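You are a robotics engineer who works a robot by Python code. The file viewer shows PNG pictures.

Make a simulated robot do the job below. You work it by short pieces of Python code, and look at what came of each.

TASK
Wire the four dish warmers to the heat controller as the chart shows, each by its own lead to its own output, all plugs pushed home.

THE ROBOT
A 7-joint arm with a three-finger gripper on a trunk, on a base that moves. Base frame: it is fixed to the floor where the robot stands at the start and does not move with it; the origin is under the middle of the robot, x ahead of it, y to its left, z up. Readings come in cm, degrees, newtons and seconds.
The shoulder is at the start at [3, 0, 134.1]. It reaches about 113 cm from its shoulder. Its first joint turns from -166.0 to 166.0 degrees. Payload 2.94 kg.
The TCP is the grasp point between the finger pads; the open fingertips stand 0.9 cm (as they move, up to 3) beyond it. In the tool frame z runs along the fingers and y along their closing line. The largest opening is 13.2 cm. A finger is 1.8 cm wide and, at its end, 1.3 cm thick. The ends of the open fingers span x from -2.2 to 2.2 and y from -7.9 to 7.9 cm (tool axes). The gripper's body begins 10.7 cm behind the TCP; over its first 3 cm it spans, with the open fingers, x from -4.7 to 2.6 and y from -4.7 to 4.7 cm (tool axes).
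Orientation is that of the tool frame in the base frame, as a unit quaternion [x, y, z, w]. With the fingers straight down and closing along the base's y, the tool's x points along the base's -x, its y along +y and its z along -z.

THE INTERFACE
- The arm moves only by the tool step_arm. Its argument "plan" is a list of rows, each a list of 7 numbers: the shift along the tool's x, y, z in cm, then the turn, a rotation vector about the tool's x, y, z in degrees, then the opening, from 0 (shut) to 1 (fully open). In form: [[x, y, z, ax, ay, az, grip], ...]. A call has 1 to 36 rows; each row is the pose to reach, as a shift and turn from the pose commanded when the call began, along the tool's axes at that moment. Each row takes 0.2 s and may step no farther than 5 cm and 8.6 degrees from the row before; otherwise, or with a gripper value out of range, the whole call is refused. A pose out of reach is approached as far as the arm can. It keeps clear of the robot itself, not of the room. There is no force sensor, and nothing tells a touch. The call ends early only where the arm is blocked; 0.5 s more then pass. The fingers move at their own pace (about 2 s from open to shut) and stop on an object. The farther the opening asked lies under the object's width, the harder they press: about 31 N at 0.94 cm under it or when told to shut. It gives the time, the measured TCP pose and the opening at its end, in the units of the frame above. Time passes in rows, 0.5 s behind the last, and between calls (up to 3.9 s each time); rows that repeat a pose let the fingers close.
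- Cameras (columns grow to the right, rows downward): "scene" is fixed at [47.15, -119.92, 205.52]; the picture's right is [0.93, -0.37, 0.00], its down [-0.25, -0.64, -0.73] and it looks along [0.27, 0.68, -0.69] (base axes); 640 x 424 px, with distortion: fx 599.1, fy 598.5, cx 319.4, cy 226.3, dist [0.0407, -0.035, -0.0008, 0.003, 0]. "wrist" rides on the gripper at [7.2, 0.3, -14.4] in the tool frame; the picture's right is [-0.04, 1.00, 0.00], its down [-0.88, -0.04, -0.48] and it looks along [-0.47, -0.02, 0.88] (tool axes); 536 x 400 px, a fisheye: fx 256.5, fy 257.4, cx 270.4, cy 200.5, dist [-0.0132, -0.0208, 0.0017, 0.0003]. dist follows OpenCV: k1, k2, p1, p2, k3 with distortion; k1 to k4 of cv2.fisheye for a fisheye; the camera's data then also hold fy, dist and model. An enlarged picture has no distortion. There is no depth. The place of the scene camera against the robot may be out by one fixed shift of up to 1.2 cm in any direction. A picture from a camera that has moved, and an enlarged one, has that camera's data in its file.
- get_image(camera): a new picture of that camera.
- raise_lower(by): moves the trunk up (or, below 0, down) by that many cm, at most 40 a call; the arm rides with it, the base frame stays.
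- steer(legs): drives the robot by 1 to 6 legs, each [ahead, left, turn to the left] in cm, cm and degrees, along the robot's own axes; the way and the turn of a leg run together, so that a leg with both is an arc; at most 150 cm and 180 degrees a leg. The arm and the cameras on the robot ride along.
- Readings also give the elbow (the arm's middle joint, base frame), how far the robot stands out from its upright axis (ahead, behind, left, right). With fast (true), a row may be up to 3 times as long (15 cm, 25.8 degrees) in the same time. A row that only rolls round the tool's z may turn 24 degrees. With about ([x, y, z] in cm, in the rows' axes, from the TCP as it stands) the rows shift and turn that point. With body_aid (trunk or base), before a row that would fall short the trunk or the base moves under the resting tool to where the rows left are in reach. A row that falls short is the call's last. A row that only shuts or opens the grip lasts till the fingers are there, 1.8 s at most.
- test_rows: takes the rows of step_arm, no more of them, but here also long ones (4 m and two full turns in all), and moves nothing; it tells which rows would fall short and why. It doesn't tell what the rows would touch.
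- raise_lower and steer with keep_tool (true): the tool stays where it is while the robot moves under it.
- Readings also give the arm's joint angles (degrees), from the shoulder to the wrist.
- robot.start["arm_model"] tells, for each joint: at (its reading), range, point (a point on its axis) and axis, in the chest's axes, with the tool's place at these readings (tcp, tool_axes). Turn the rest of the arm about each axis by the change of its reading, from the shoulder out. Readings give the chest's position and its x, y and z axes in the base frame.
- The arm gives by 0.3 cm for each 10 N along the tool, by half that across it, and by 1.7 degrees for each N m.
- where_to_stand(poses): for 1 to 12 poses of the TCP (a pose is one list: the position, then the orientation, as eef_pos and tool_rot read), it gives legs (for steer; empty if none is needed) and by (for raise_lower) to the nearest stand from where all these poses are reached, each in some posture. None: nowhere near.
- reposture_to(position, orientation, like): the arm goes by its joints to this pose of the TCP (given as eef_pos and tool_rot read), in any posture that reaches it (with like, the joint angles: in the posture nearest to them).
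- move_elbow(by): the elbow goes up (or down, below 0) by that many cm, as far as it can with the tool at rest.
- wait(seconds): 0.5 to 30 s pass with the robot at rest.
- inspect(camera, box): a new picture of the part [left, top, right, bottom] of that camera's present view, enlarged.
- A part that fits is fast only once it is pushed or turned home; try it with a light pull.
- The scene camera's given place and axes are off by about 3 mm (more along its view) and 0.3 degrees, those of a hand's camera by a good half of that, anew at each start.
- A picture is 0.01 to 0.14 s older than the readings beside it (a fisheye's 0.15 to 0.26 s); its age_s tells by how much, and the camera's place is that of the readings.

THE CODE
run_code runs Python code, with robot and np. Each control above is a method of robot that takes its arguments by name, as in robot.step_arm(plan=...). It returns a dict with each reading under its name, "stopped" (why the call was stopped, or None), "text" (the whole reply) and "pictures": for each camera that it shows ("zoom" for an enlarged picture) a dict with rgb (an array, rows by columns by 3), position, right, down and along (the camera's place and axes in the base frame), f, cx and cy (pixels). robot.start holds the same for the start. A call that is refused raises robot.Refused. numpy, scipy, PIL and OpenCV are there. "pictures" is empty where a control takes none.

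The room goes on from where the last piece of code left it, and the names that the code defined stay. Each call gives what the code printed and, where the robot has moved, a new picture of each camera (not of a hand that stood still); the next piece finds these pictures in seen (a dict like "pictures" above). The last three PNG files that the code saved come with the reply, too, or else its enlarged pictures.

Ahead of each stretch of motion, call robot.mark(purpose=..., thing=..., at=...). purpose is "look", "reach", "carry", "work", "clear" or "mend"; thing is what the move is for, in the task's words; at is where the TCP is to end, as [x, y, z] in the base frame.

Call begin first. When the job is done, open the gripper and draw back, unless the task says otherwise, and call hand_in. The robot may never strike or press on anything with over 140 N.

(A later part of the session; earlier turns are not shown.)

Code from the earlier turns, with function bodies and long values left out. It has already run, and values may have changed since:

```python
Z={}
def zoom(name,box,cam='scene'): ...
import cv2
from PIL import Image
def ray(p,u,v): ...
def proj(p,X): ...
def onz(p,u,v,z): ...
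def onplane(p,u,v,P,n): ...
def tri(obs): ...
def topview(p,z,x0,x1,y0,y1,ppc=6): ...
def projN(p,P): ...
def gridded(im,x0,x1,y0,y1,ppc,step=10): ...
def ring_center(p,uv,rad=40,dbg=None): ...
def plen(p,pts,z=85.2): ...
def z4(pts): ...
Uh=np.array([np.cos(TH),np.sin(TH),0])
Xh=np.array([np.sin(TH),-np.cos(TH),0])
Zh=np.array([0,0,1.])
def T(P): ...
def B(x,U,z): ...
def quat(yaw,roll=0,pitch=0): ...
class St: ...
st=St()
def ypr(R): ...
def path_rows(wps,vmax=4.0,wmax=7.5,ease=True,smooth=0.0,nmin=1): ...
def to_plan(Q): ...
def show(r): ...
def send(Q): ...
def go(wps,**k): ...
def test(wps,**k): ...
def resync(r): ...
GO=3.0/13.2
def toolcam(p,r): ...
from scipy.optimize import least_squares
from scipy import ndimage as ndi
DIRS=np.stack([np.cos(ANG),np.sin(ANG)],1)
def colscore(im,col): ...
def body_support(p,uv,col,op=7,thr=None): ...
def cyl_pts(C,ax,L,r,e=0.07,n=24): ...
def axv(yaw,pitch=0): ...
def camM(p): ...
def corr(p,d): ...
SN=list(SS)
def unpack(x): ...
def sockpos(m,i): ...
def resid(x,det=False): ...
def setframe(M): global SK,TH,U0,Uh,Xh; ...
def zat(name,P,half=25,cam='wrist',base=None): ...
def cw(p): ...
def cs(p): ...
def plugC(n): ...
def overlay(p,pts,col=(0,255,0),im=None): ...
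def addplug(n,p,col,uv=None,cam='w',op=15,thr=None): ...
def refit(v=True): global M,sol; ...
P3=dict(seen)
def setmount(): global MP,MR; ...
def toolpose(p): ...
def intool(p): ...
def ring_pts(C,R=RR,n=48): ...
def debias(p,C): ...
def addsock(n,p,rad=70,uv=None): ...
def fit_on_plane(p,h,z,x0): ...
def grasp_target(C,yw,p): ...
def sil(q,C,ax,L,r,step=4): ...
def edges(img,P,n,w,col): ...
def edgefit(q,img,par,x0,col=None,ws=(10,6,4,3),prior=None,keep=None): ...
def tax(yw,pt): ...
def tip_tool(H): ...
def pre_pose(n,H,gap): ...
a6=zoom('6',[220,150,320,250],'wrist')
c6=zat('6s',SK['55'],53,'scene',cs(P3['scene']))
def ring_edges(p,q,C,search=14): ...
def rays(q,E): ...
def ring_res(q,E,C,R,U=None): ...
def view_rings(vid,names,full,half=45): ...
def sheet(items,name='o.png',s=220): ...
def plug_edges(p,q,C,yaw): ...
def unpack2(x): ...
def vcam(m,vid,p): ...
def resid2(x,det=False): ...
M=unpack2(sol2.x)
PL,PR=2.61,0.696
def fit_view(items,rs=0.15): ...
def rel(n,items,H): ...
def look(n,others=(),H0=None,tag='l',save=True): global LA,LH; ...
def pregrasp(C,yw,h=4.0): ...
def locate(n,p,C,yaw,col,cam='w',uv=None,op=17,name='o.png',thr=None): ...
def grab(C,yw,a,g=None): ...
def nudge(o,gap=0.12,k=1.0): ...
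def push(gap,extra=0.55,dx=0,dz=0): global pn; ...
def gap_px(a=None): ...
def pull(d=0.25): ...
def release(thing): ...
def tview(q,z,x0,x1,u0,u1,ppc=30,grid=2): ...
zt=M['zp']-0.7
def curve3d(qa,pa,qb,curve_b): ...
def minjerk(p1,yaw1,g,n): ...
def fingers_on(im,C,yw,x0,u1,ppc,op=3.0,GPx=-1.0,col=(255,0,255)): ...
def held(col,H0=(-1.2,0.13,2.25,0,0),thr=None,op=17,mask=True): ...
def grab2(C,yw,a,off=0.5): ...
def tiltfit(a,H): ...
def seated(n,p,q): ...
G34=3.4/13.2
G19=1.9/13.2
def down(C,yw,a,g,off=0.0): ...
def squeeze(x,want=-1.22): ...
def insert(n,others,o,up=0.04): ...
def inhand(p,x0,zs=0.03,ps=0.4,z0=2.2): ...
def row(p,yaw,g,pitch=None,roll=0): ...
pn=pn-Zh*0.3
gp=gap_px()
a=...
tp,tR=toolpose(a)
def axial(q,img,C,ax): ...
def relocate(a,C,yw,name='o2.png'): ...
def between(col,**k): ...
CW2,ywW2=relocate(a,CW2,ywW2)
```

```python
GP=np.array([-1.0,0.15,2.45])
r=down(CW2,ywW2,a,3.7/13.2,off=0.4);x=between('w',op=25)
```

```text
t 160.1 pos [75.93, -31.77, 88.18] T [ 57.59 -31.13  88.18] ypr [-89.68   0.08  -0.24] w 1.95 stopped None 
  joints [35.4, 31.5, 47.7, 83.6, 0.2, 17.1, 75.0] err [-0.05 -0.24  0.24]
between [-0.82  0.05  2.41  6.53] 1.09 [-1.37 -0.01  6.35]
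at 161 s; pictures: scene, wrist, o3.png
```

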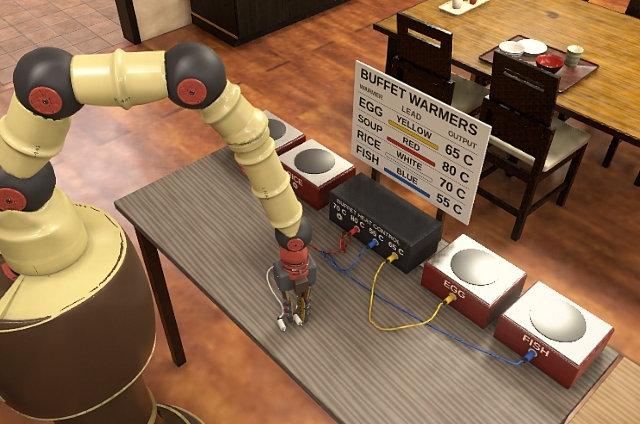

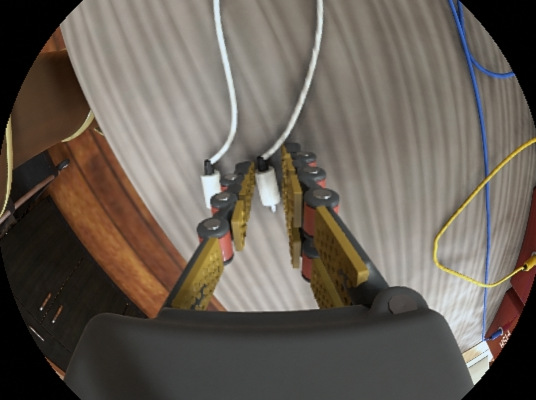

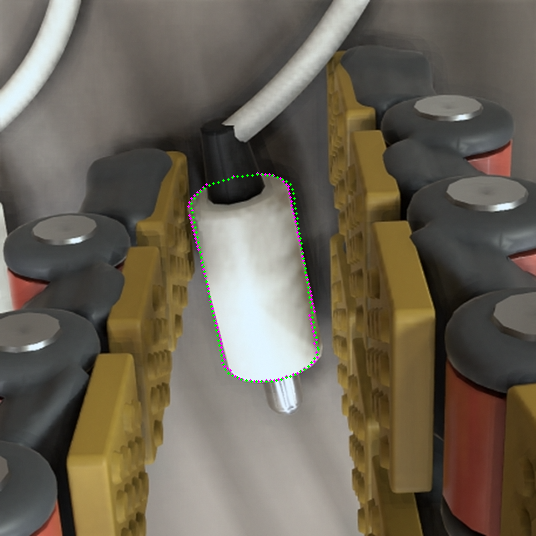

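```python
p1=st.p+st.R.apply([0.3,-0.05,0.03]);r=send(np.array([row(p1,st.yaw,G19),row(p1,st.yaw,G19),row(p1,st.yaw,0)]));robot.wait(seconds=0.5)
H=held('w',H0=(-1.2,0.13,2.36,0,0));x,im=tiltfit(Z['h'],np.r_[H[:2],2.38,H[3:]])
```

```text
t 162.0 pos [75.8, -31.29, 88.03] T [ 57.09 -31.08  88.03] ypr [-89.6    0.    -0.32] w 1.35 stopped None 
  joints [34.9, 31.4, 47.9, 83.8, 0.0, 17.0, 75.6] err [-0.13 -0.06  0.12]
held [-1.    0.13  2.36 -0.5 ] 0.49 (np.float64(8.697300286460727), np.float64(-1.000000000000003))
tilt fit [-1.    0.13 -0.4   2.07 -0.  ] 0.4945863377498938
at 163 s; pictures: scene, wrist, o.png
```

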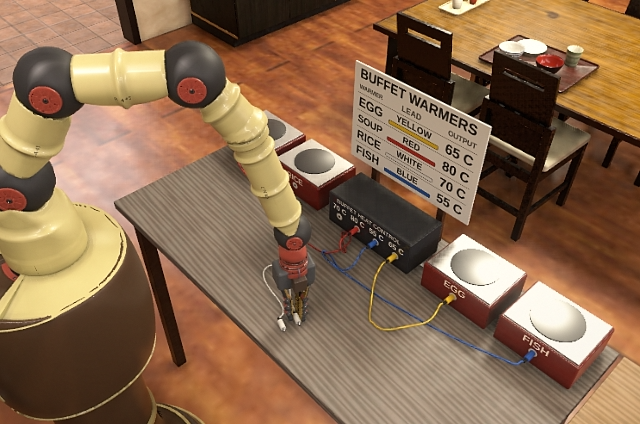

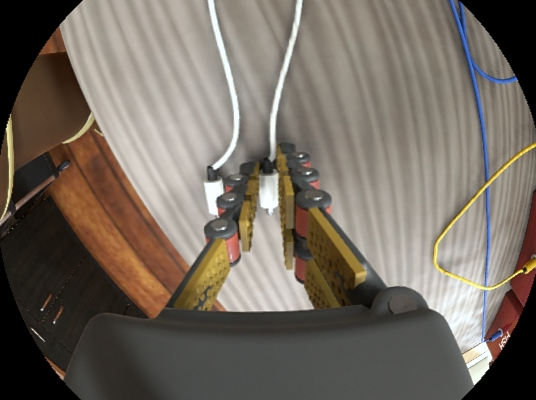

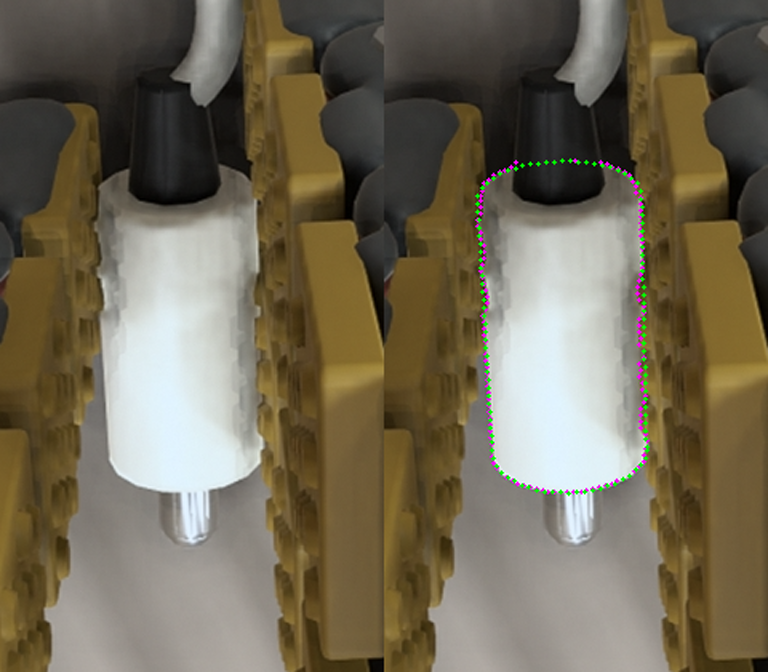

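```python
qw=corr(a6,M['dw']+M['V']['v6']);qt=intool(a6);Rm=camM(qt)@camM(qw).T
for uw,us in(((419,28),(190,230)),((451,116),(190,186)),((505,242),(191,143)),((93,150),(265,259)),((54,253),(272,218))):
    X,e=tri([(qw,*uw),(cs(c6),*us)]);print(qt['position']+Rm@(X-qw['position']),e)
Image.fromarray(cv2.resize(c6['rgb'][100:320,160:340],None,fx=3,fy=3,interpolation=cv2.INTER_CUBIC)).save('o.png')
```

```text
[ 2.23  1.96 -0.12] [0.13200299912431224, 0.13200299912434935]
[ 2.32  2.   -2.91] [0.10512634404130201, 0.10512634404128347]
[ 2.28  2.13 -5.42] [0.10792384034284228, 0.10792384034281415]
[ 1.09 -1.71 -0.26] [0.011959119483274815, 0.011959119483279022]
[ 1.03 -1.81 -2.83] [0.07014706596177141, 0.07014706596177048]
at 163 s; pictures: o.png
```

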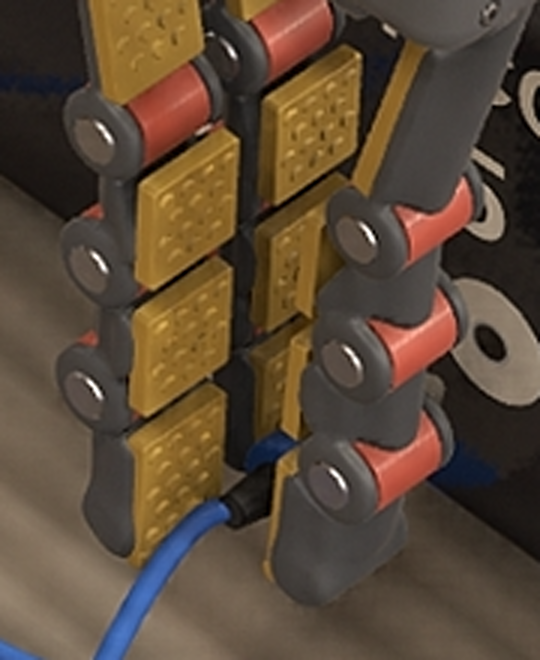

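```python
H=np.array([x[0],x[1],2.36,x[2],1.5])
tg,ty=pre_pose('70',H,0.85);tg=tg+Zh*0.05
robot.mark(purpose='carry',thing='white lead plug to output 70 C',at=[float(v) for v in tg])
r=go([(B(56,-29,91.2),(-78,0,0),0),(B(47,-18,93.3),(-28,0,0),0),(B(41.8,-8.5,92.4),(14,0,0),0),(tg,(ty,0,0),0)],vmax=3.0);robot.wait(seconds=0.5)
o,ang=look('70',['RICE'])
```

```text
t 166.4 pos [95.05, -6.55, 91.39] T [41.22 -4.05 91.39] ypr [21.9  -0.04  0.22] w 1.35 stopped None 
  joints [10.6, 49.0, 32.1, 60.0, 0.3, 38.6, -11.9] err [-0.06  0.18 -0.07]
in hand [-1.    0.12  2.36 -0.41  1.5 ] 0.51
70 tip - socket (right, in, up) [-0.11 -0.59  0.05] axis off (right, up) [0.22 1.63] view corr [-0.02  0.19  0.25 -0.19  0.07  0.18] res 0.12
at 167 s; pictures: scene, wrist, o.png
```

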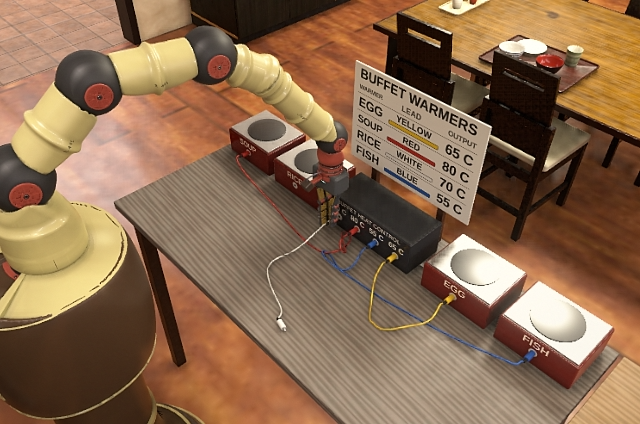

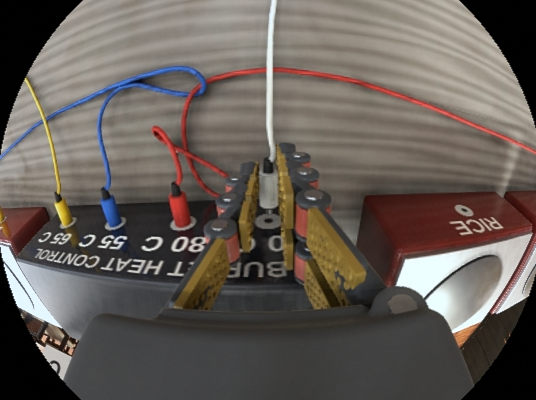

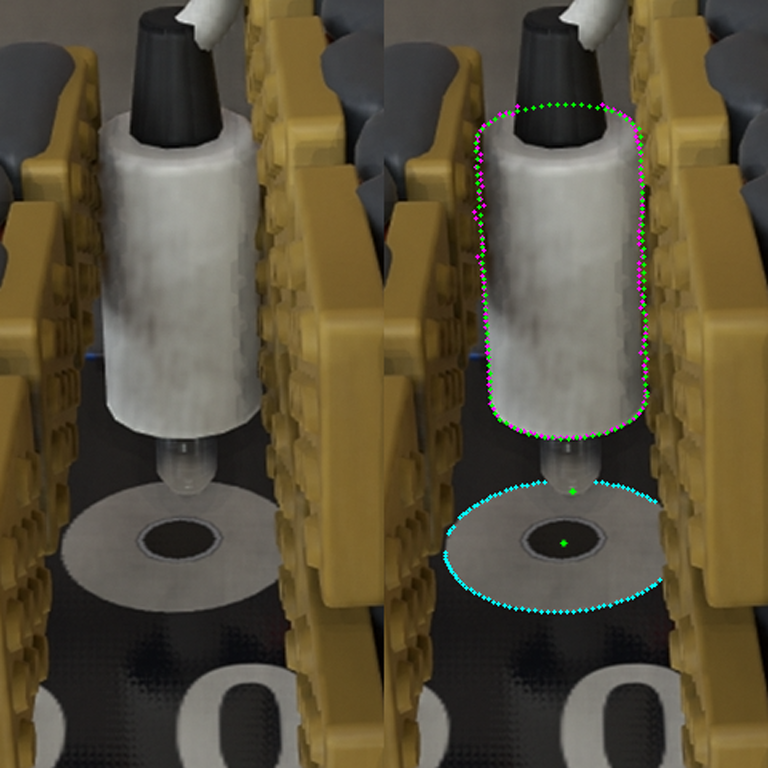

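```python
H=LH.copy()
robot.mark(purpose='work',thing='push white plug into output 70 C',at=[float(v) for v in st.p+Uh*1.55])
def push(gap,extra=0.55,dx=0,dz=0,ff=0.15):
    global pn
    p0=st.p+Xh*dx+Zh*dz;D=gap+0.96;pn=p0+Uh*D+Zh*ff*0.5
    return send(np.array([row(p0+Uh*d+Zh*ff*np.clip((d-gap-0.4)/(0.56+extra),0,1),st.yaw,0) for d in np.linspace(0,D+extra,7)[1:]]))
o=insert('70',['RICE'],o,up=0.07)
```

```text
t 167.7 pos [95.46, -6.59, 91.3] T [41.41 -3.68 91.3 ] ypr [21.9   0.09  0.13] w 1.35 stopped None 
  joints [10.7, 49.8, 31.6, 59.1, 0.2, 39.1, -11.8] err [-0.08  0.07 -0.17]
in hand [-1.    0.12  2.36 -0.41  1.5 ] 0.51
70 tip - socket (right, in, up) [ 0.06 -0.23 -0.02] axis off (right, up) [0.21 1.63] view corr [-0.08  0.11  0.19 -0.18  0.06 -0.02] res 0.09
t 169.7 pos [96.64, -6.13, 91.54] T [41.42 -2.41 91.54] ypr [22.01  1.15  0.11] w 1.35 stopped None 
  joints [10.4, 52.6, 29.6, 56.1, 0.0, 42.5, -11.4] err [-0.55 -0.18 -0.2 ]
in hand [-1.    0.12  2.36 -0.41  1.5 ] 0.52
70 tip - socket (right, in, up) [-0.    0.89  0.12] axis off (right, up) [0.17 0.71] view corr [-0.07  0.21  0.12 -0.11  0.09  0.03] res 0.08
rim at 313.4 ring edge 328.2 gap px 14.8
tilt fit [-0.99  0.12 -0.43  1.1   0.  ] 0.4993086630961656
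at 170 s; pictures: scene, wrist, o.png
```

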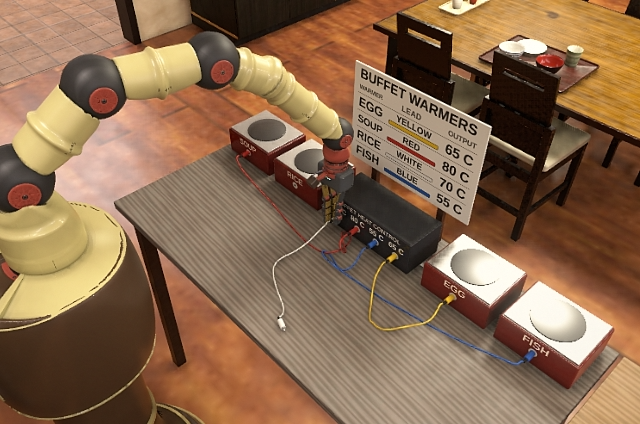

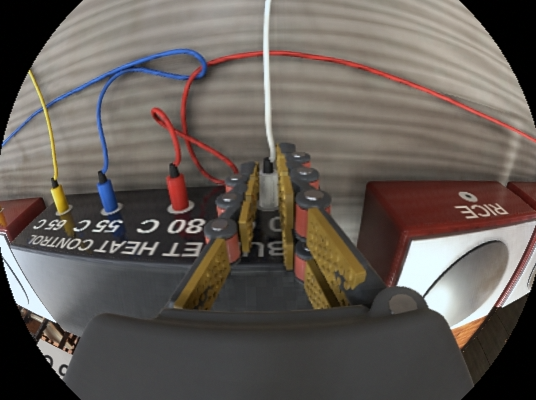

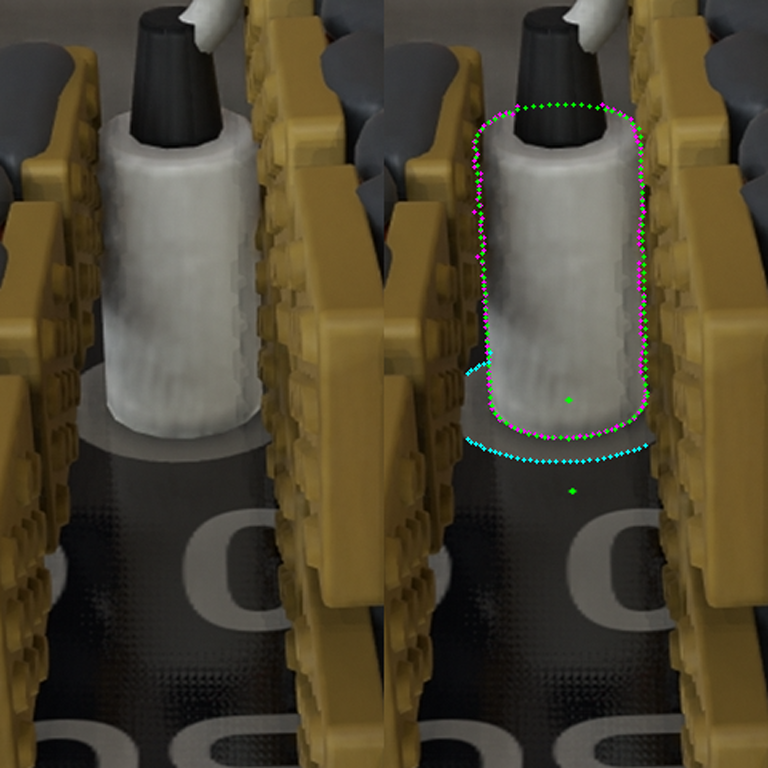

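```python
pn=pn-Zh*0.1
r=pull(0.25);robot.wait(seconds=0.5);o,ang=look('70',['RICE']);gp=gap_px()
b=zat('w1',plugC('W1'),53,'scene',cs(P3['scene']));CW1,ywW1=locate('W1',b,onz(cs(P3['scene']),281,324,M['zp']),-89,'w',cam='s',op=15,thr=0.62,name='o2.png')
if gp<19 and abs(ywW1+89)<25:
    release('white plug in output 70 C')
    tg=pregrasp(CW1,ywW1,4.5)
    robot.mark(purpose='reach',thing='other white plug',at=[float(v) for v in tg-Zh*4.5])
    r=go([(pn+Zh*3.4-Uh*0.6,(20,0,0),GO),(B(48,-18,96.5),(-33,0,0),G34),(tg,(ywW1,0,0),G34)],vmax=4,wmax=8);robot.wait(seconds=0.5)
    a=zoom('pg',[210,110,320,220],'wrist');CW1,ywW1=locate('W1',a,CW1,ywW1,'w',name='o2.png',op=25);CW1,ywW1=relocate(a,CW1,ywW1)
    im=tview(cw(a),zt+0.4,50,64,-40,-29,ppc=40);fingers_on(im,CW1,ywW1,50,-29,40,op=4.0,GPx=-1.1);Image.fromarray(im).save('o3.png')
```

```text
t 170.7 pos [96.6, -6.13, 91.49] T [41.4  -2.45 91.49] ypr [21.9   0.09  0.13] w 1.35 stopped None 
  joints [10.4, 51.3, 30.4, 57.3, 0.2, 40.7, -11.6] err [ 0.2   0.13 -0.07]
in hand [-1.01  0.12  2.37 -0.41  1.5 ] 0.5
70 tip - socket (right, in, up) [-0.   0.9  0.1] axis off (right, up) [0.18 1.49] view corr [-0.15  0.18  0.13 -0.07  0.03  0.02] res 0.08
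rim at 313.6 ring edge 329.3 gap px 15.8
W1 [ 71.95 -32.51  85.64] [ 56.81 -35.11  85.64] yaw -89.5 res 0.02 mask fit [ 71.98 -32.31 -89.5 ]
t 172.4 pos [96.68, -6.18, 91.49] T [41.48 -2.39 91.49] ypr [21.9  -0.02  0.11] w 2.91 stopped None 
  joints [10.5, 51.5, 30.4, 57.2, 0.2, 40.8, -11.7] err [ 0.05 -0.01 -0.07]
t 176.3 pos [71.82, -31.74, 92.73] T [ 56.04 -34.94  92.73] ypr [-89.68   0.24  -0.24] w 3.37 stopped None 
  joints [36.7, 22.4, 48.8, 92.7, 1.0, 16.2, 72.9] err [ 0.03 -0.22  0.14]
W1 [ 71.92 -32.81  85.64] [ 57.07 -35.24  85.64] yaw -90.4 res 0.71 mask fit [ 71.98 -32.79 -91.11]
  in tool [-1.22  0.25  7.2 ] free depth [-1.37  0.24  7.58] tool [ 71.71 -31.61  92.85] [-89.62   0.2   -0.31]
[ 56.84 -35.15  85.64] -90.36910293288025 0.44 in tool [-0.98  0.24  7.2 ] free [-0.91  0.25  7.05]
at 177 s; pictures: scene, wrist, o.png, o2.png, o3.png
```

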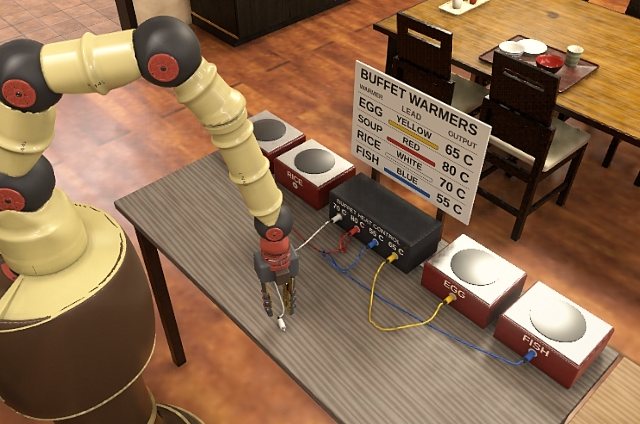

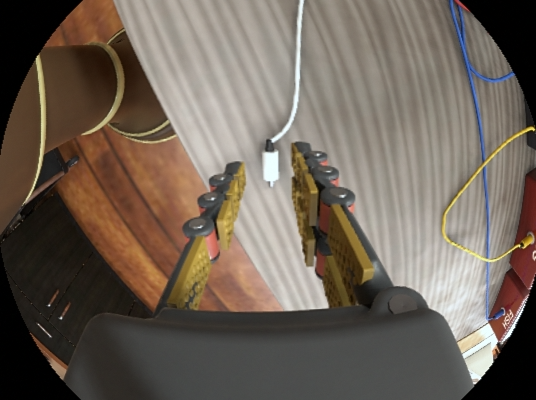

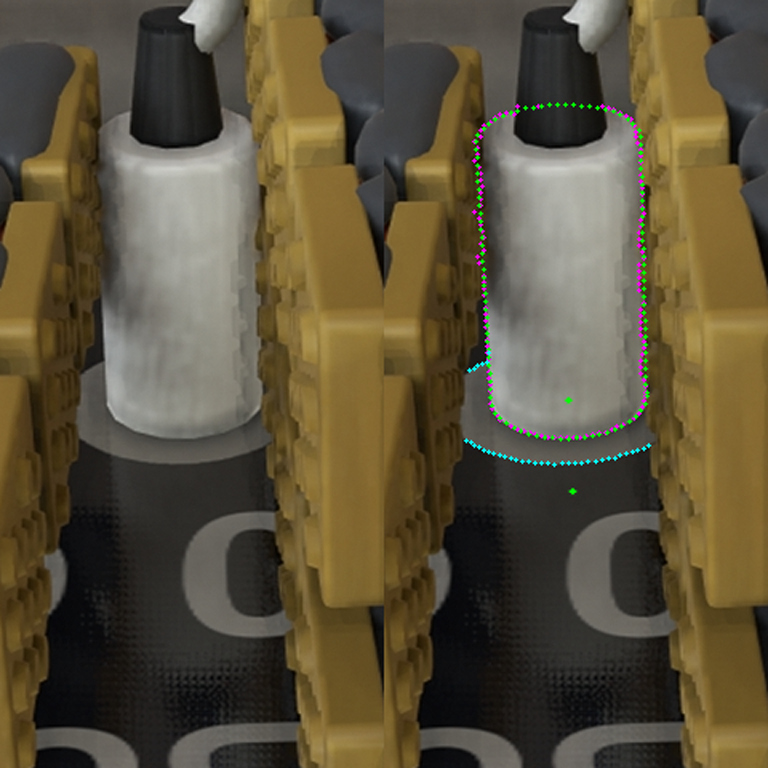

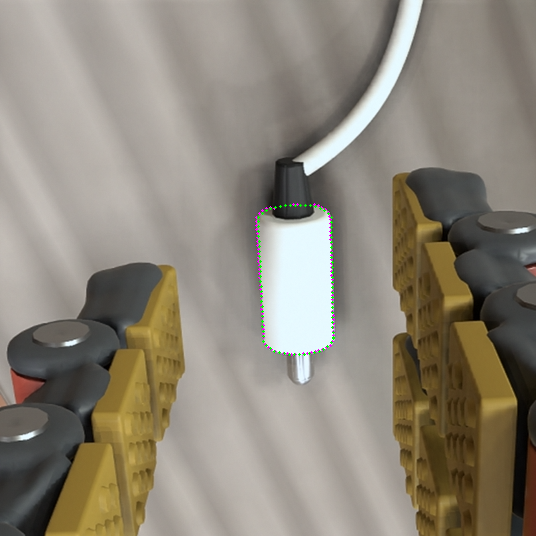

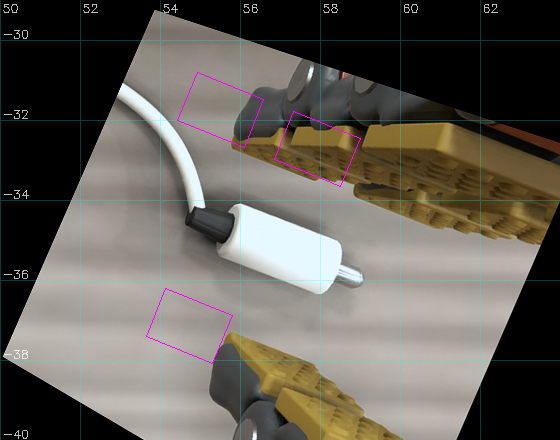

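```python
GP=np.array([-1.12,0.15,2.48])
r=down(CW1,ywW1,a,4.0/13.2);x=between('w',op=25)
```

```text
t 179.4 pos [71.92, -31.42, 87.89] T [ 55.78 -34.73  87.89] ypr [-90.16   0.08  -0.08] w 1.9 stopped None 
  joints [36.3, 28.3, 50.4, 88.6, 0.6, 12.5, 74.1] err [ 0.06 -0.07  0.03]
between [-1.05  0.09  2.25  6.56] 1.11 [-1.71  0.09  6.44]
at 180 s; pictures: scene, wrist, o3.png
```

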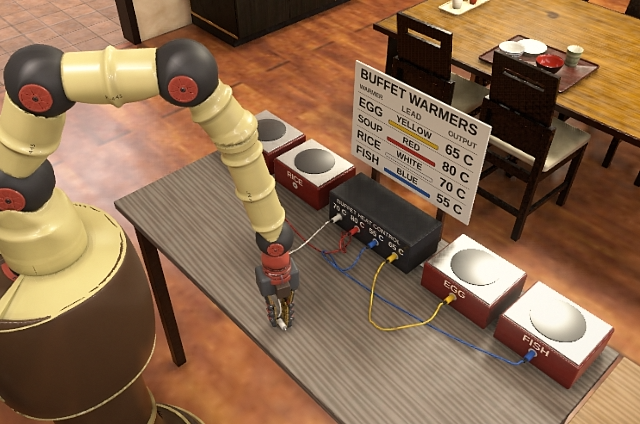

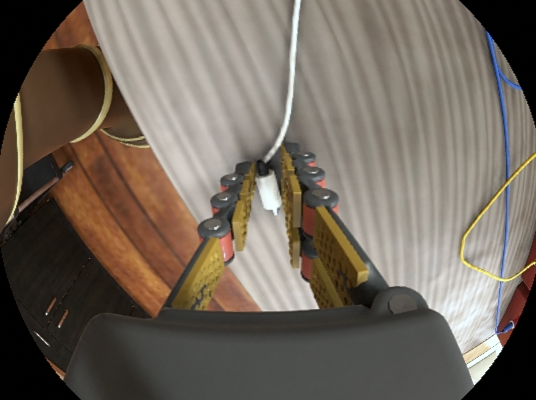

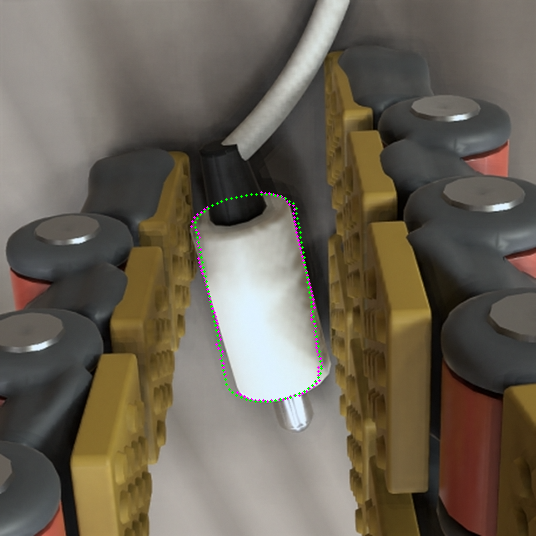

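```python
r=send(np.array([row(st.p,st.yaw,0)]));robot.wait(seconds=0.5)
H=held('w',H0=(-1.2,0.13,2.3,0,0));x,im=tiltfit(Z['h'],np.r_[H[:2],2.32,H[3:]])
```

```text
t 180.9 pos [71.95, -31.42, 87.91] T [ 55.79 -34.7   87.91] ypr [-90.16   0.08  -0.08] w 1.34 stopped None 
  joints [36.3, 28.3, 50.3, 88.6, 0.6, 12.7, 74.1] err [ 0.09 -0.07  0.05]
held [-1.59  0.12  2.3  -0.51] 0.49 (np.float64(8.847027784468548), np.float64(-1.600000000000001))
tilt fit [-1.59  0.12 -0.49  0.68 -0.  ] 0.5016713982160752
at 181 s; pictures: scene, wrist, o.png
```

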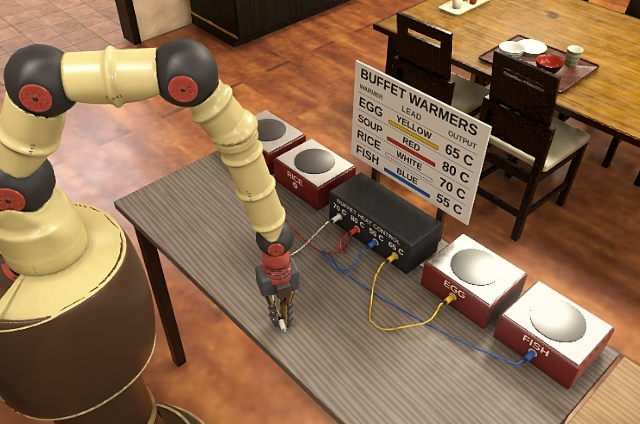

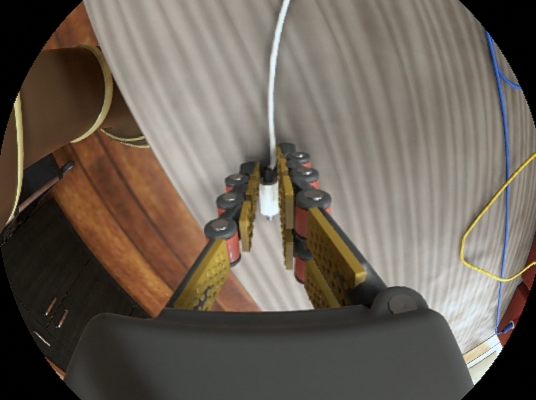

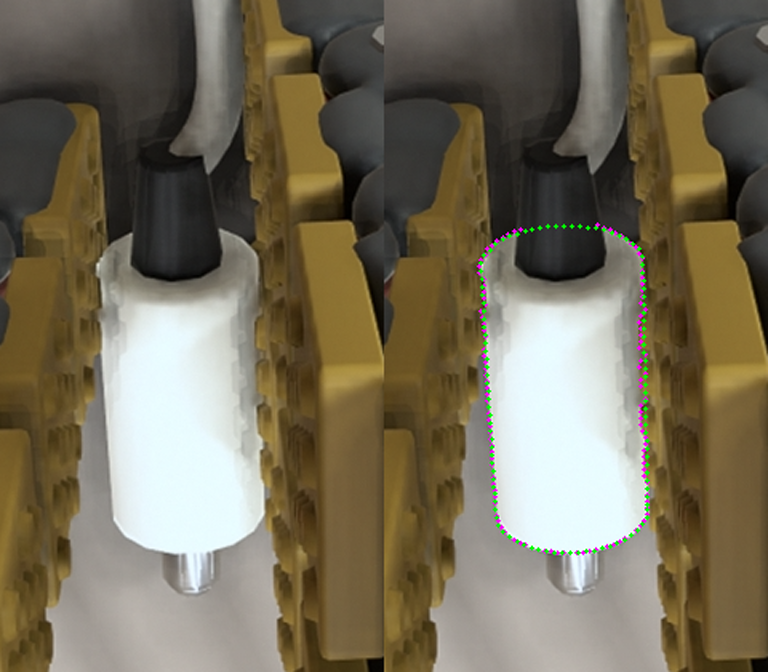

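```python
p1=st.p+st.R.apply([-0.38,0,0]);g=1.85/13.2
robot.mark(purpose='mend',thing='grip on the white plug',at=[float(v) for v in p1])
r=send(np.array([row(st.p,st.yaw,g),row(p1,st.yaw,g),row(p1,st.yaw,g),row(p1,st.yaw,0)]));robot.wait(seconds=0.5)
H=held('w',H0=(-1.2,0.13,2.3,0,0));x,im=tiltfit(Z['h'],np.r_[H[:2],2.32,H[3:]])
```

```text
t 183.5 pos [71.87, -31.83, 88.0] T [ 56.14 -34.93  88.  ] ypr [-90.16   0.32  -0.32] w 1.34 stopped None 
  joints [36.8, 28.4, 50.2, 88.5, 0.8, 13.0, 73.4] err [ 0.01 -0.1   0.14]
held [-1.72  0.13  2.29 -0.5 ] 0.49 (np.float64(8.748471728061546), np.float64(-1.7250000000000005))
tilt fit [-1.72  0.13 -0.45  0.82 -0.  ] 0.4782206927300905
at 184 s; pictures: scene, wrist, o.png
```

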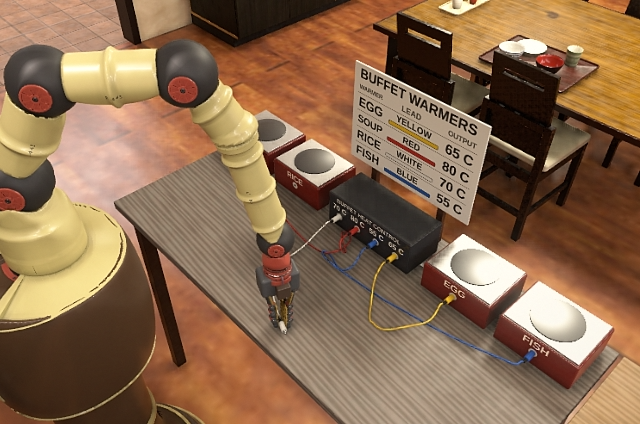

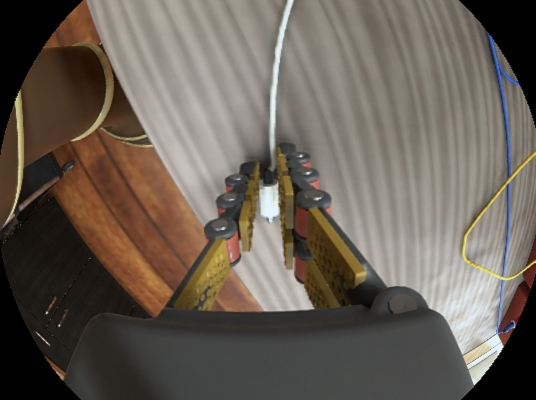

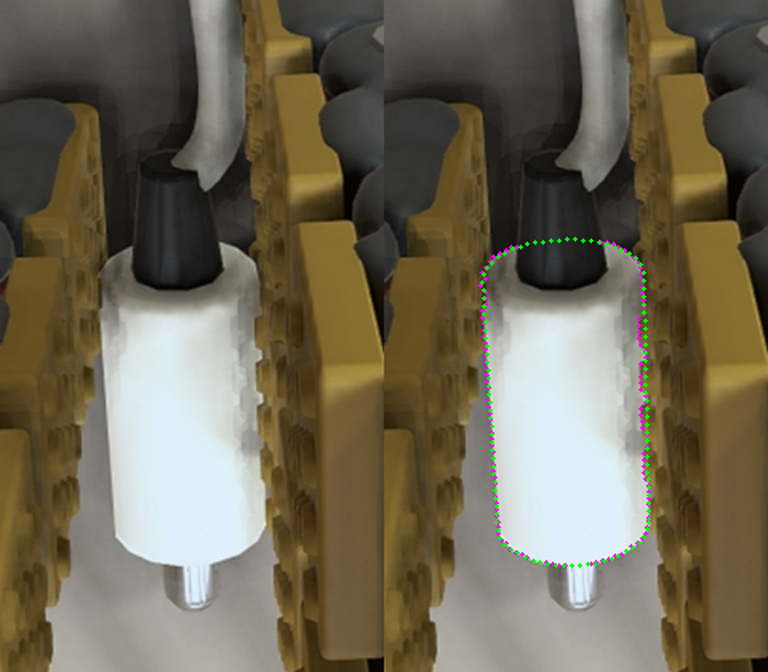

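```python
for pt in(-3,-1.5,0,1.5):
    xx,e,_=edgefit(intool(Z['h']),Z['h']['rgb'],lambda x:(x[:3],tax(x[3],pt),PL,PR),[-1.72,.13,2.28,-.45],ws=(5,4,3));print(pt,xx,round(e,2),tip_tool(np.r_[xx,pt]))
H,e,_=inhand(Z['h'],[-1.72,.13,2.25,-.45,-1.0],z0=2.25);print(H)
tg,ty=pre_pose('RICE',H,0.9);tg=tg+Zh*0.05
robot.mark(purpose='carry',thing='white lead plug to RICE warmer',at=[float(v) for v in tg])
r=go([(B(54,-34,91),(-82,0,0),0),(B(38,-28,93.3),(-45,0,0),0),(B(25,-15,93),(0,0,0),0),(B(22.5,-8,92),(19,0,0),0),(tg,(ty,0,0),0)],vmax=3.2);robot.wait(seconds=0.5)
o,ang=look('RICE',[])
```

```text
-3 [-1.65  0.14  2.16 -0.44] 0.52 [-3.85  0.12  2.27]
-1.5 [-1.66  0.13  2.19 -0.44] 0.44 [-3.87  0.12  2.25]
0 [-1.68  0.13  2.23 -0.45] 0.48 [-3.89  0.12  2.23]
1.5 [-1.72  0.13  2.29 -0.45] 0.49 [-3.92  0.11  2.24]
[-1.68  0.13  2.23 -0.45 -1.  ]
t 188.8 pos [87.19, 10.78, 91.36] T [22.21 -4.94 91.36] ypr [22.01  0.27  0.4 ] w 1.34 stopped None 
  joints [-5.2, 46.3, 33.8, 63.3, 0.6, 36.3, 3.7] err [-0.21  0.12 -0.07]
in hand [-1.69  0.13  2.24 -0.67 -1.  ] 0.51
RICE tip - socket (right, in, up) [-0.12 -0.9   0.18] axis off (right, up) [ 0.48 -1.02] view corr [ 0.    0.05 -0.02 -0.06  0.01 -0.02] res 0.12
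at 189 s; pictures: scene, wrist, o.png
```

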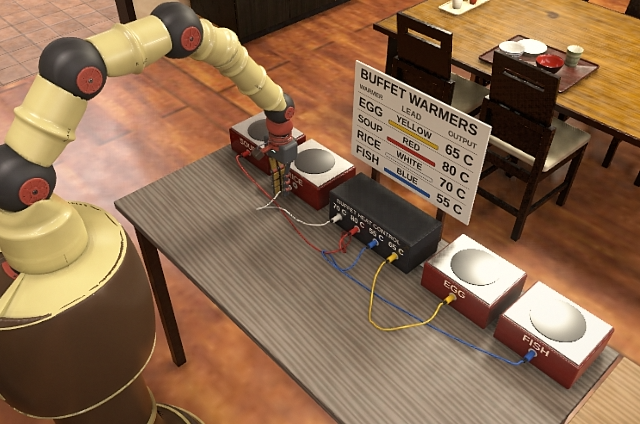

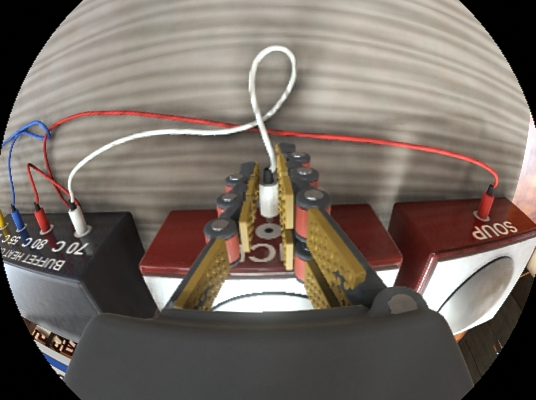

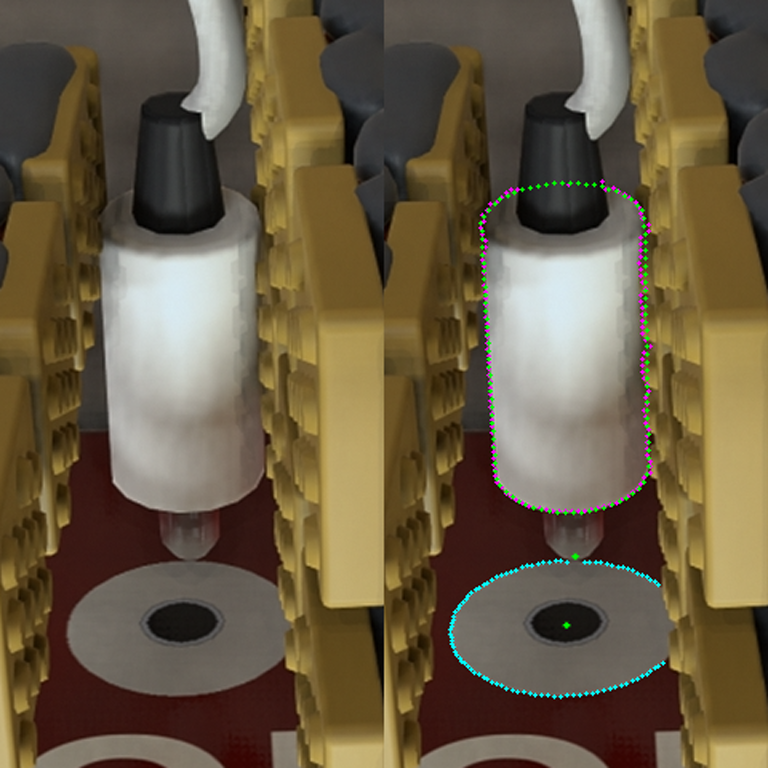

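```python
H=LH.copy()
robot.mark(purpose='work',thing='push white plug into RICE warmer',at=[float(v) for v in st.p+Uh*1.85])
o=insert('RICE',[],o,up=0.05)
```

```text
t 190.2 pos [88.14, 10.76, 91.44] T [22.58 -4.07 91.44] ypr [21.9   0.29  0.29] w 1.34 stopped None 
  joints [-4.9, 47.5, 33.0, 62.1, 0.6, 37.2, 3.3] err [ 0.02 -0.08  0.07]
in hand [-1.66  0.15  2.18 -1.25 -1.  ] 0.7
RICE tip - socket (right, in, up) [ 0.19 -0.11  0.13] axis off (right, up) [ 1.02 -1.07] view corr [-0.05  0.07  0.14 -0.02  0.   -0.01] res 0.11
not centred; no push
at 191 s; pictures: scene, wrist, o.png
```

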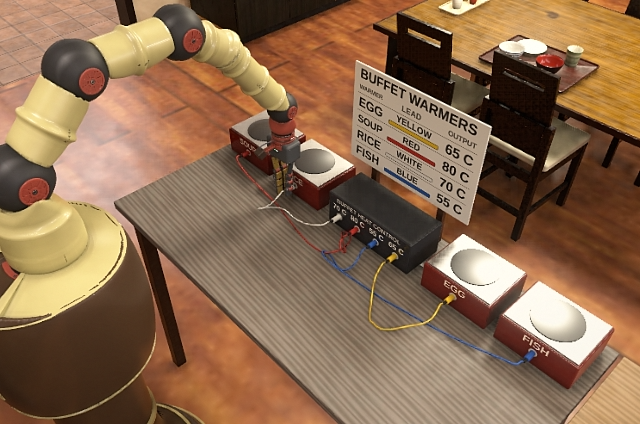

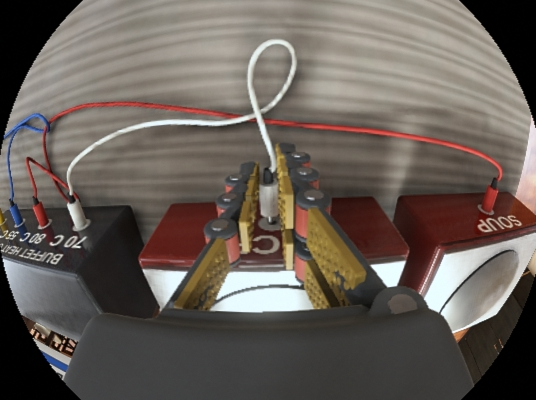

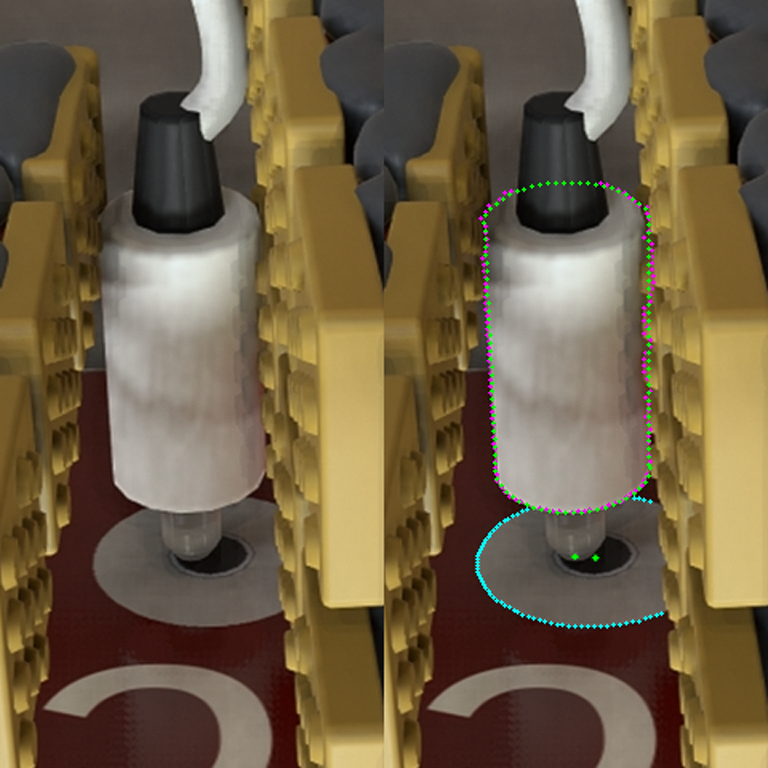

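```python
r=send(np.array([row(st.p-Xh*0.11-Zh*0.03,st.yaw,0)]));robot.wait(seconds=0.5);o,ang=look('RICE',[])
if abs(o[0])<0.13 and abs(o[2]-0.05)<0.15:
    push(-o[1],extra=0.58,dx=-o[0]*0.5,dz=-(o[2]-0.05)*0.5,ff=0.15);robot.wait(seconds=0.5);o,ang=look('RICE',[]);gap_px();tiltfit(LA,H)
```

```text
t 191.1 pos [87.93, 10.87, 91.5] T [22.4  -4.22 91.5 ] ypr [21.9   0.27  0.4 ] w 1.34 stopped None 
  joints [-5.1, 47.5, 33.1, 62.1, 0.5, 37.2, 3.7] err [-0.14 -0.08  0.16]
in hand [-1.68  0.14  2.21 -1.57 -1.  ] 0.59
RICE tip - socket (right, in, up) [-0.07 -0.16  0.13] axis off (right, up) [ 1.35 -1.12] view corr [-0.03  0.12  0.04 -0.07  0.01 -0.02] res 0.11
t 193.2 pos [88.97, 11.37, 91.36] T [22.32 -3.07 91.36] ypr [21.9   1.01  0.2 ] w 1.34 stopped None 
  joints [-5.0, 50.2, 31.3, 59.2, 0.5, 40.0, 3.5] err [-0.69 -0.17 -0.09]
in hand [-1.63  0.12  2.09 -0.69 -1.  ] 0.53
RICE tip - socket (right, in, up) [-0.01  0.85  0.1 ] axis off (right, up) [ 0.47 -1.96] view corr [-0.05  0.16  0.07 -0.04  0.   -0.01] res 0.11
rim at 361.7 ring edge 376.9 gap px 15.2
tilt fit [-1.68  0.12 -0.65  2.8   0.  ] 0.5156713891848881
at 194 s; pictures: scene, wrist, o.png
```

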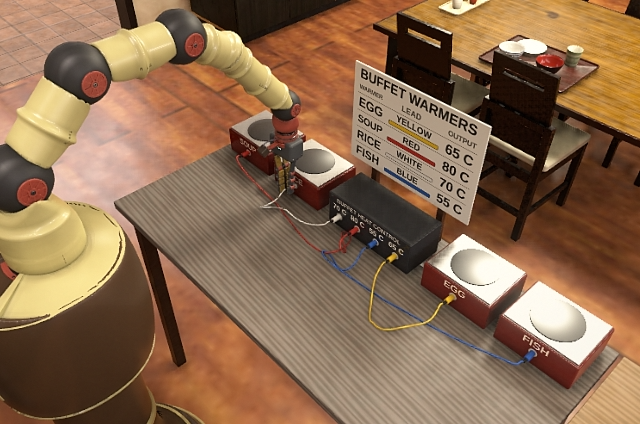

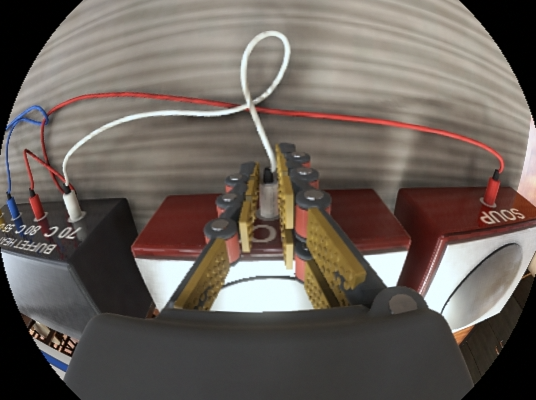

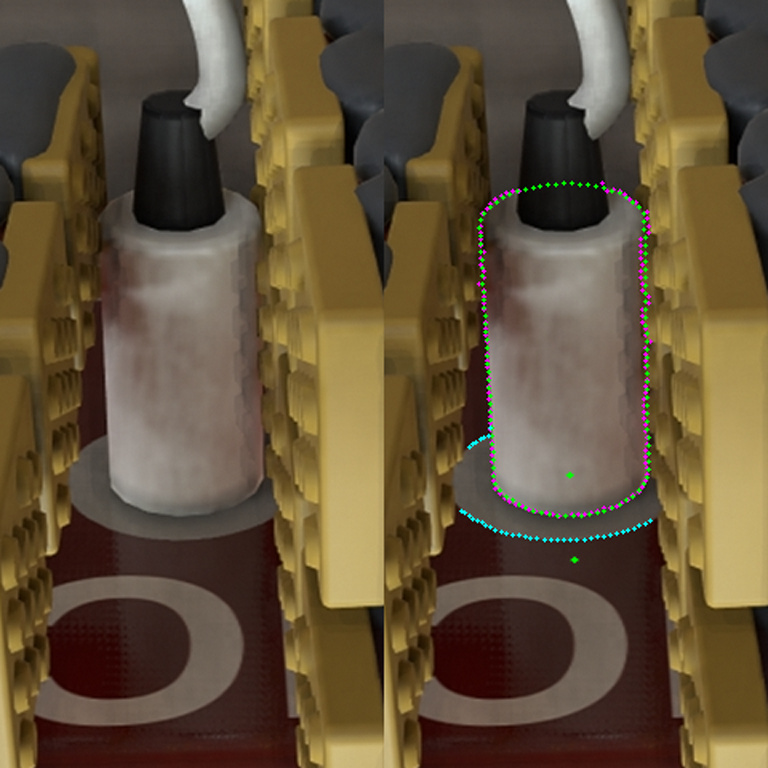

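```python
r=pull(0.3);robot.wait(seconds=0.5);o,ang=look('RICE',[]);gp=gap_px()
if gp<19:
    release('white plug in RICE warmer')
    e=B(15,-32,110)
    robot.mark(purpose='clear',thing='wired warmers',at=[float(v) for v in e])
    r=go([(pn+Zh*3.6-Uh*0.6,(st.yaw,0,0),GO),(B(20.5,-11,101),(st.yaw,0,0),0.4),(e,(st.yaw,0,0),1.0)],vmax=4);robot.wait(seconds=1.5)
    tiles=[]
    for n in SN:
        b=zat('c'+n,SK[n],30,'scene',cs(P3['scene']));tiles.append(seated(n,b,cs(b))[30:390,130:490])
    Image.fromarray(np.vstack([np.hstack(tiles[:4]),np.hstack(tiles[4:])])).save('o2.png')
    Image.fromarray(zoom('all',[215,110,575,385])['rgb']).save('o3.png')
```

```text
t 194.4 pos [88.94, 11.36, 91.31] T [22.32 -3.1  91.31] ypr [21.9   0.18  0.27] w 1.34 stopped None 
  joints [-5.0, 48.8, 32.2, 60.6, 0.4, 38.2, 3.7] err [ 0.09  0.14 -0.07]
in hand [-1.63  0.12  2.09 -0.69 -1.  ] 0.56
RICE tip - socket (right, in, up) [-0.01  0.8   0.19] axis off (right, up) [ 0.46 -0.98] view corr [-0.05  0.18  0.08 -0.04  0.   -0.01] res 0.1
rim at 361.3 ring edge 377.2 gap px 15.9
t 195.9 pos [88.92, 11.44, 91.45] T [22.24 -3.09 91.45] ypr [21.9   0.2   0.16] w 3.03 stopped None 
  joints [-5.1, 48.9, 32.0, 60.4, 0.3, 38.5, 3.8] err [-0.21  0.11  0.07]
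t 198.6 pos [59.14, 7.6, 110.08] T [ 14.8  -32.18 110.08] ypr [21.68 -0.36  0.05] w 13.21 stopped None 
  joints [-18.3, -2.6, 44.3, 107.9, 0.0, 29.9, 17.4] err [-0.24  0.12  0.08]
SOUP gap, yaw, pitch [-0.01 -1.14 -0.35] res 0.18
RICE gap, yaw, pitch [-0.09 -3.03  2.51] res 0.36
70 gap, yaw, pitch [-0.06 -2.28  1.95] res 0.02
80 gap, yaw, pitch [-0.03 -1.63  0.47] res 0.13
55 gap, yaw, pitch [-0.03 -2.43  0.17] res 0.21
65 gap, yaw, pitch [-0.02  0.1  -0.35] res 0.01
EGG gap, yaw, pitch [-0.02 -2.51  2.04] res 0.25
FISH gap, yaw, pitch [-0.03 -0.29  3.64] res 0.41
at 200 s; pictures: scene, wrist, o.png, o2.png, o3.png
```

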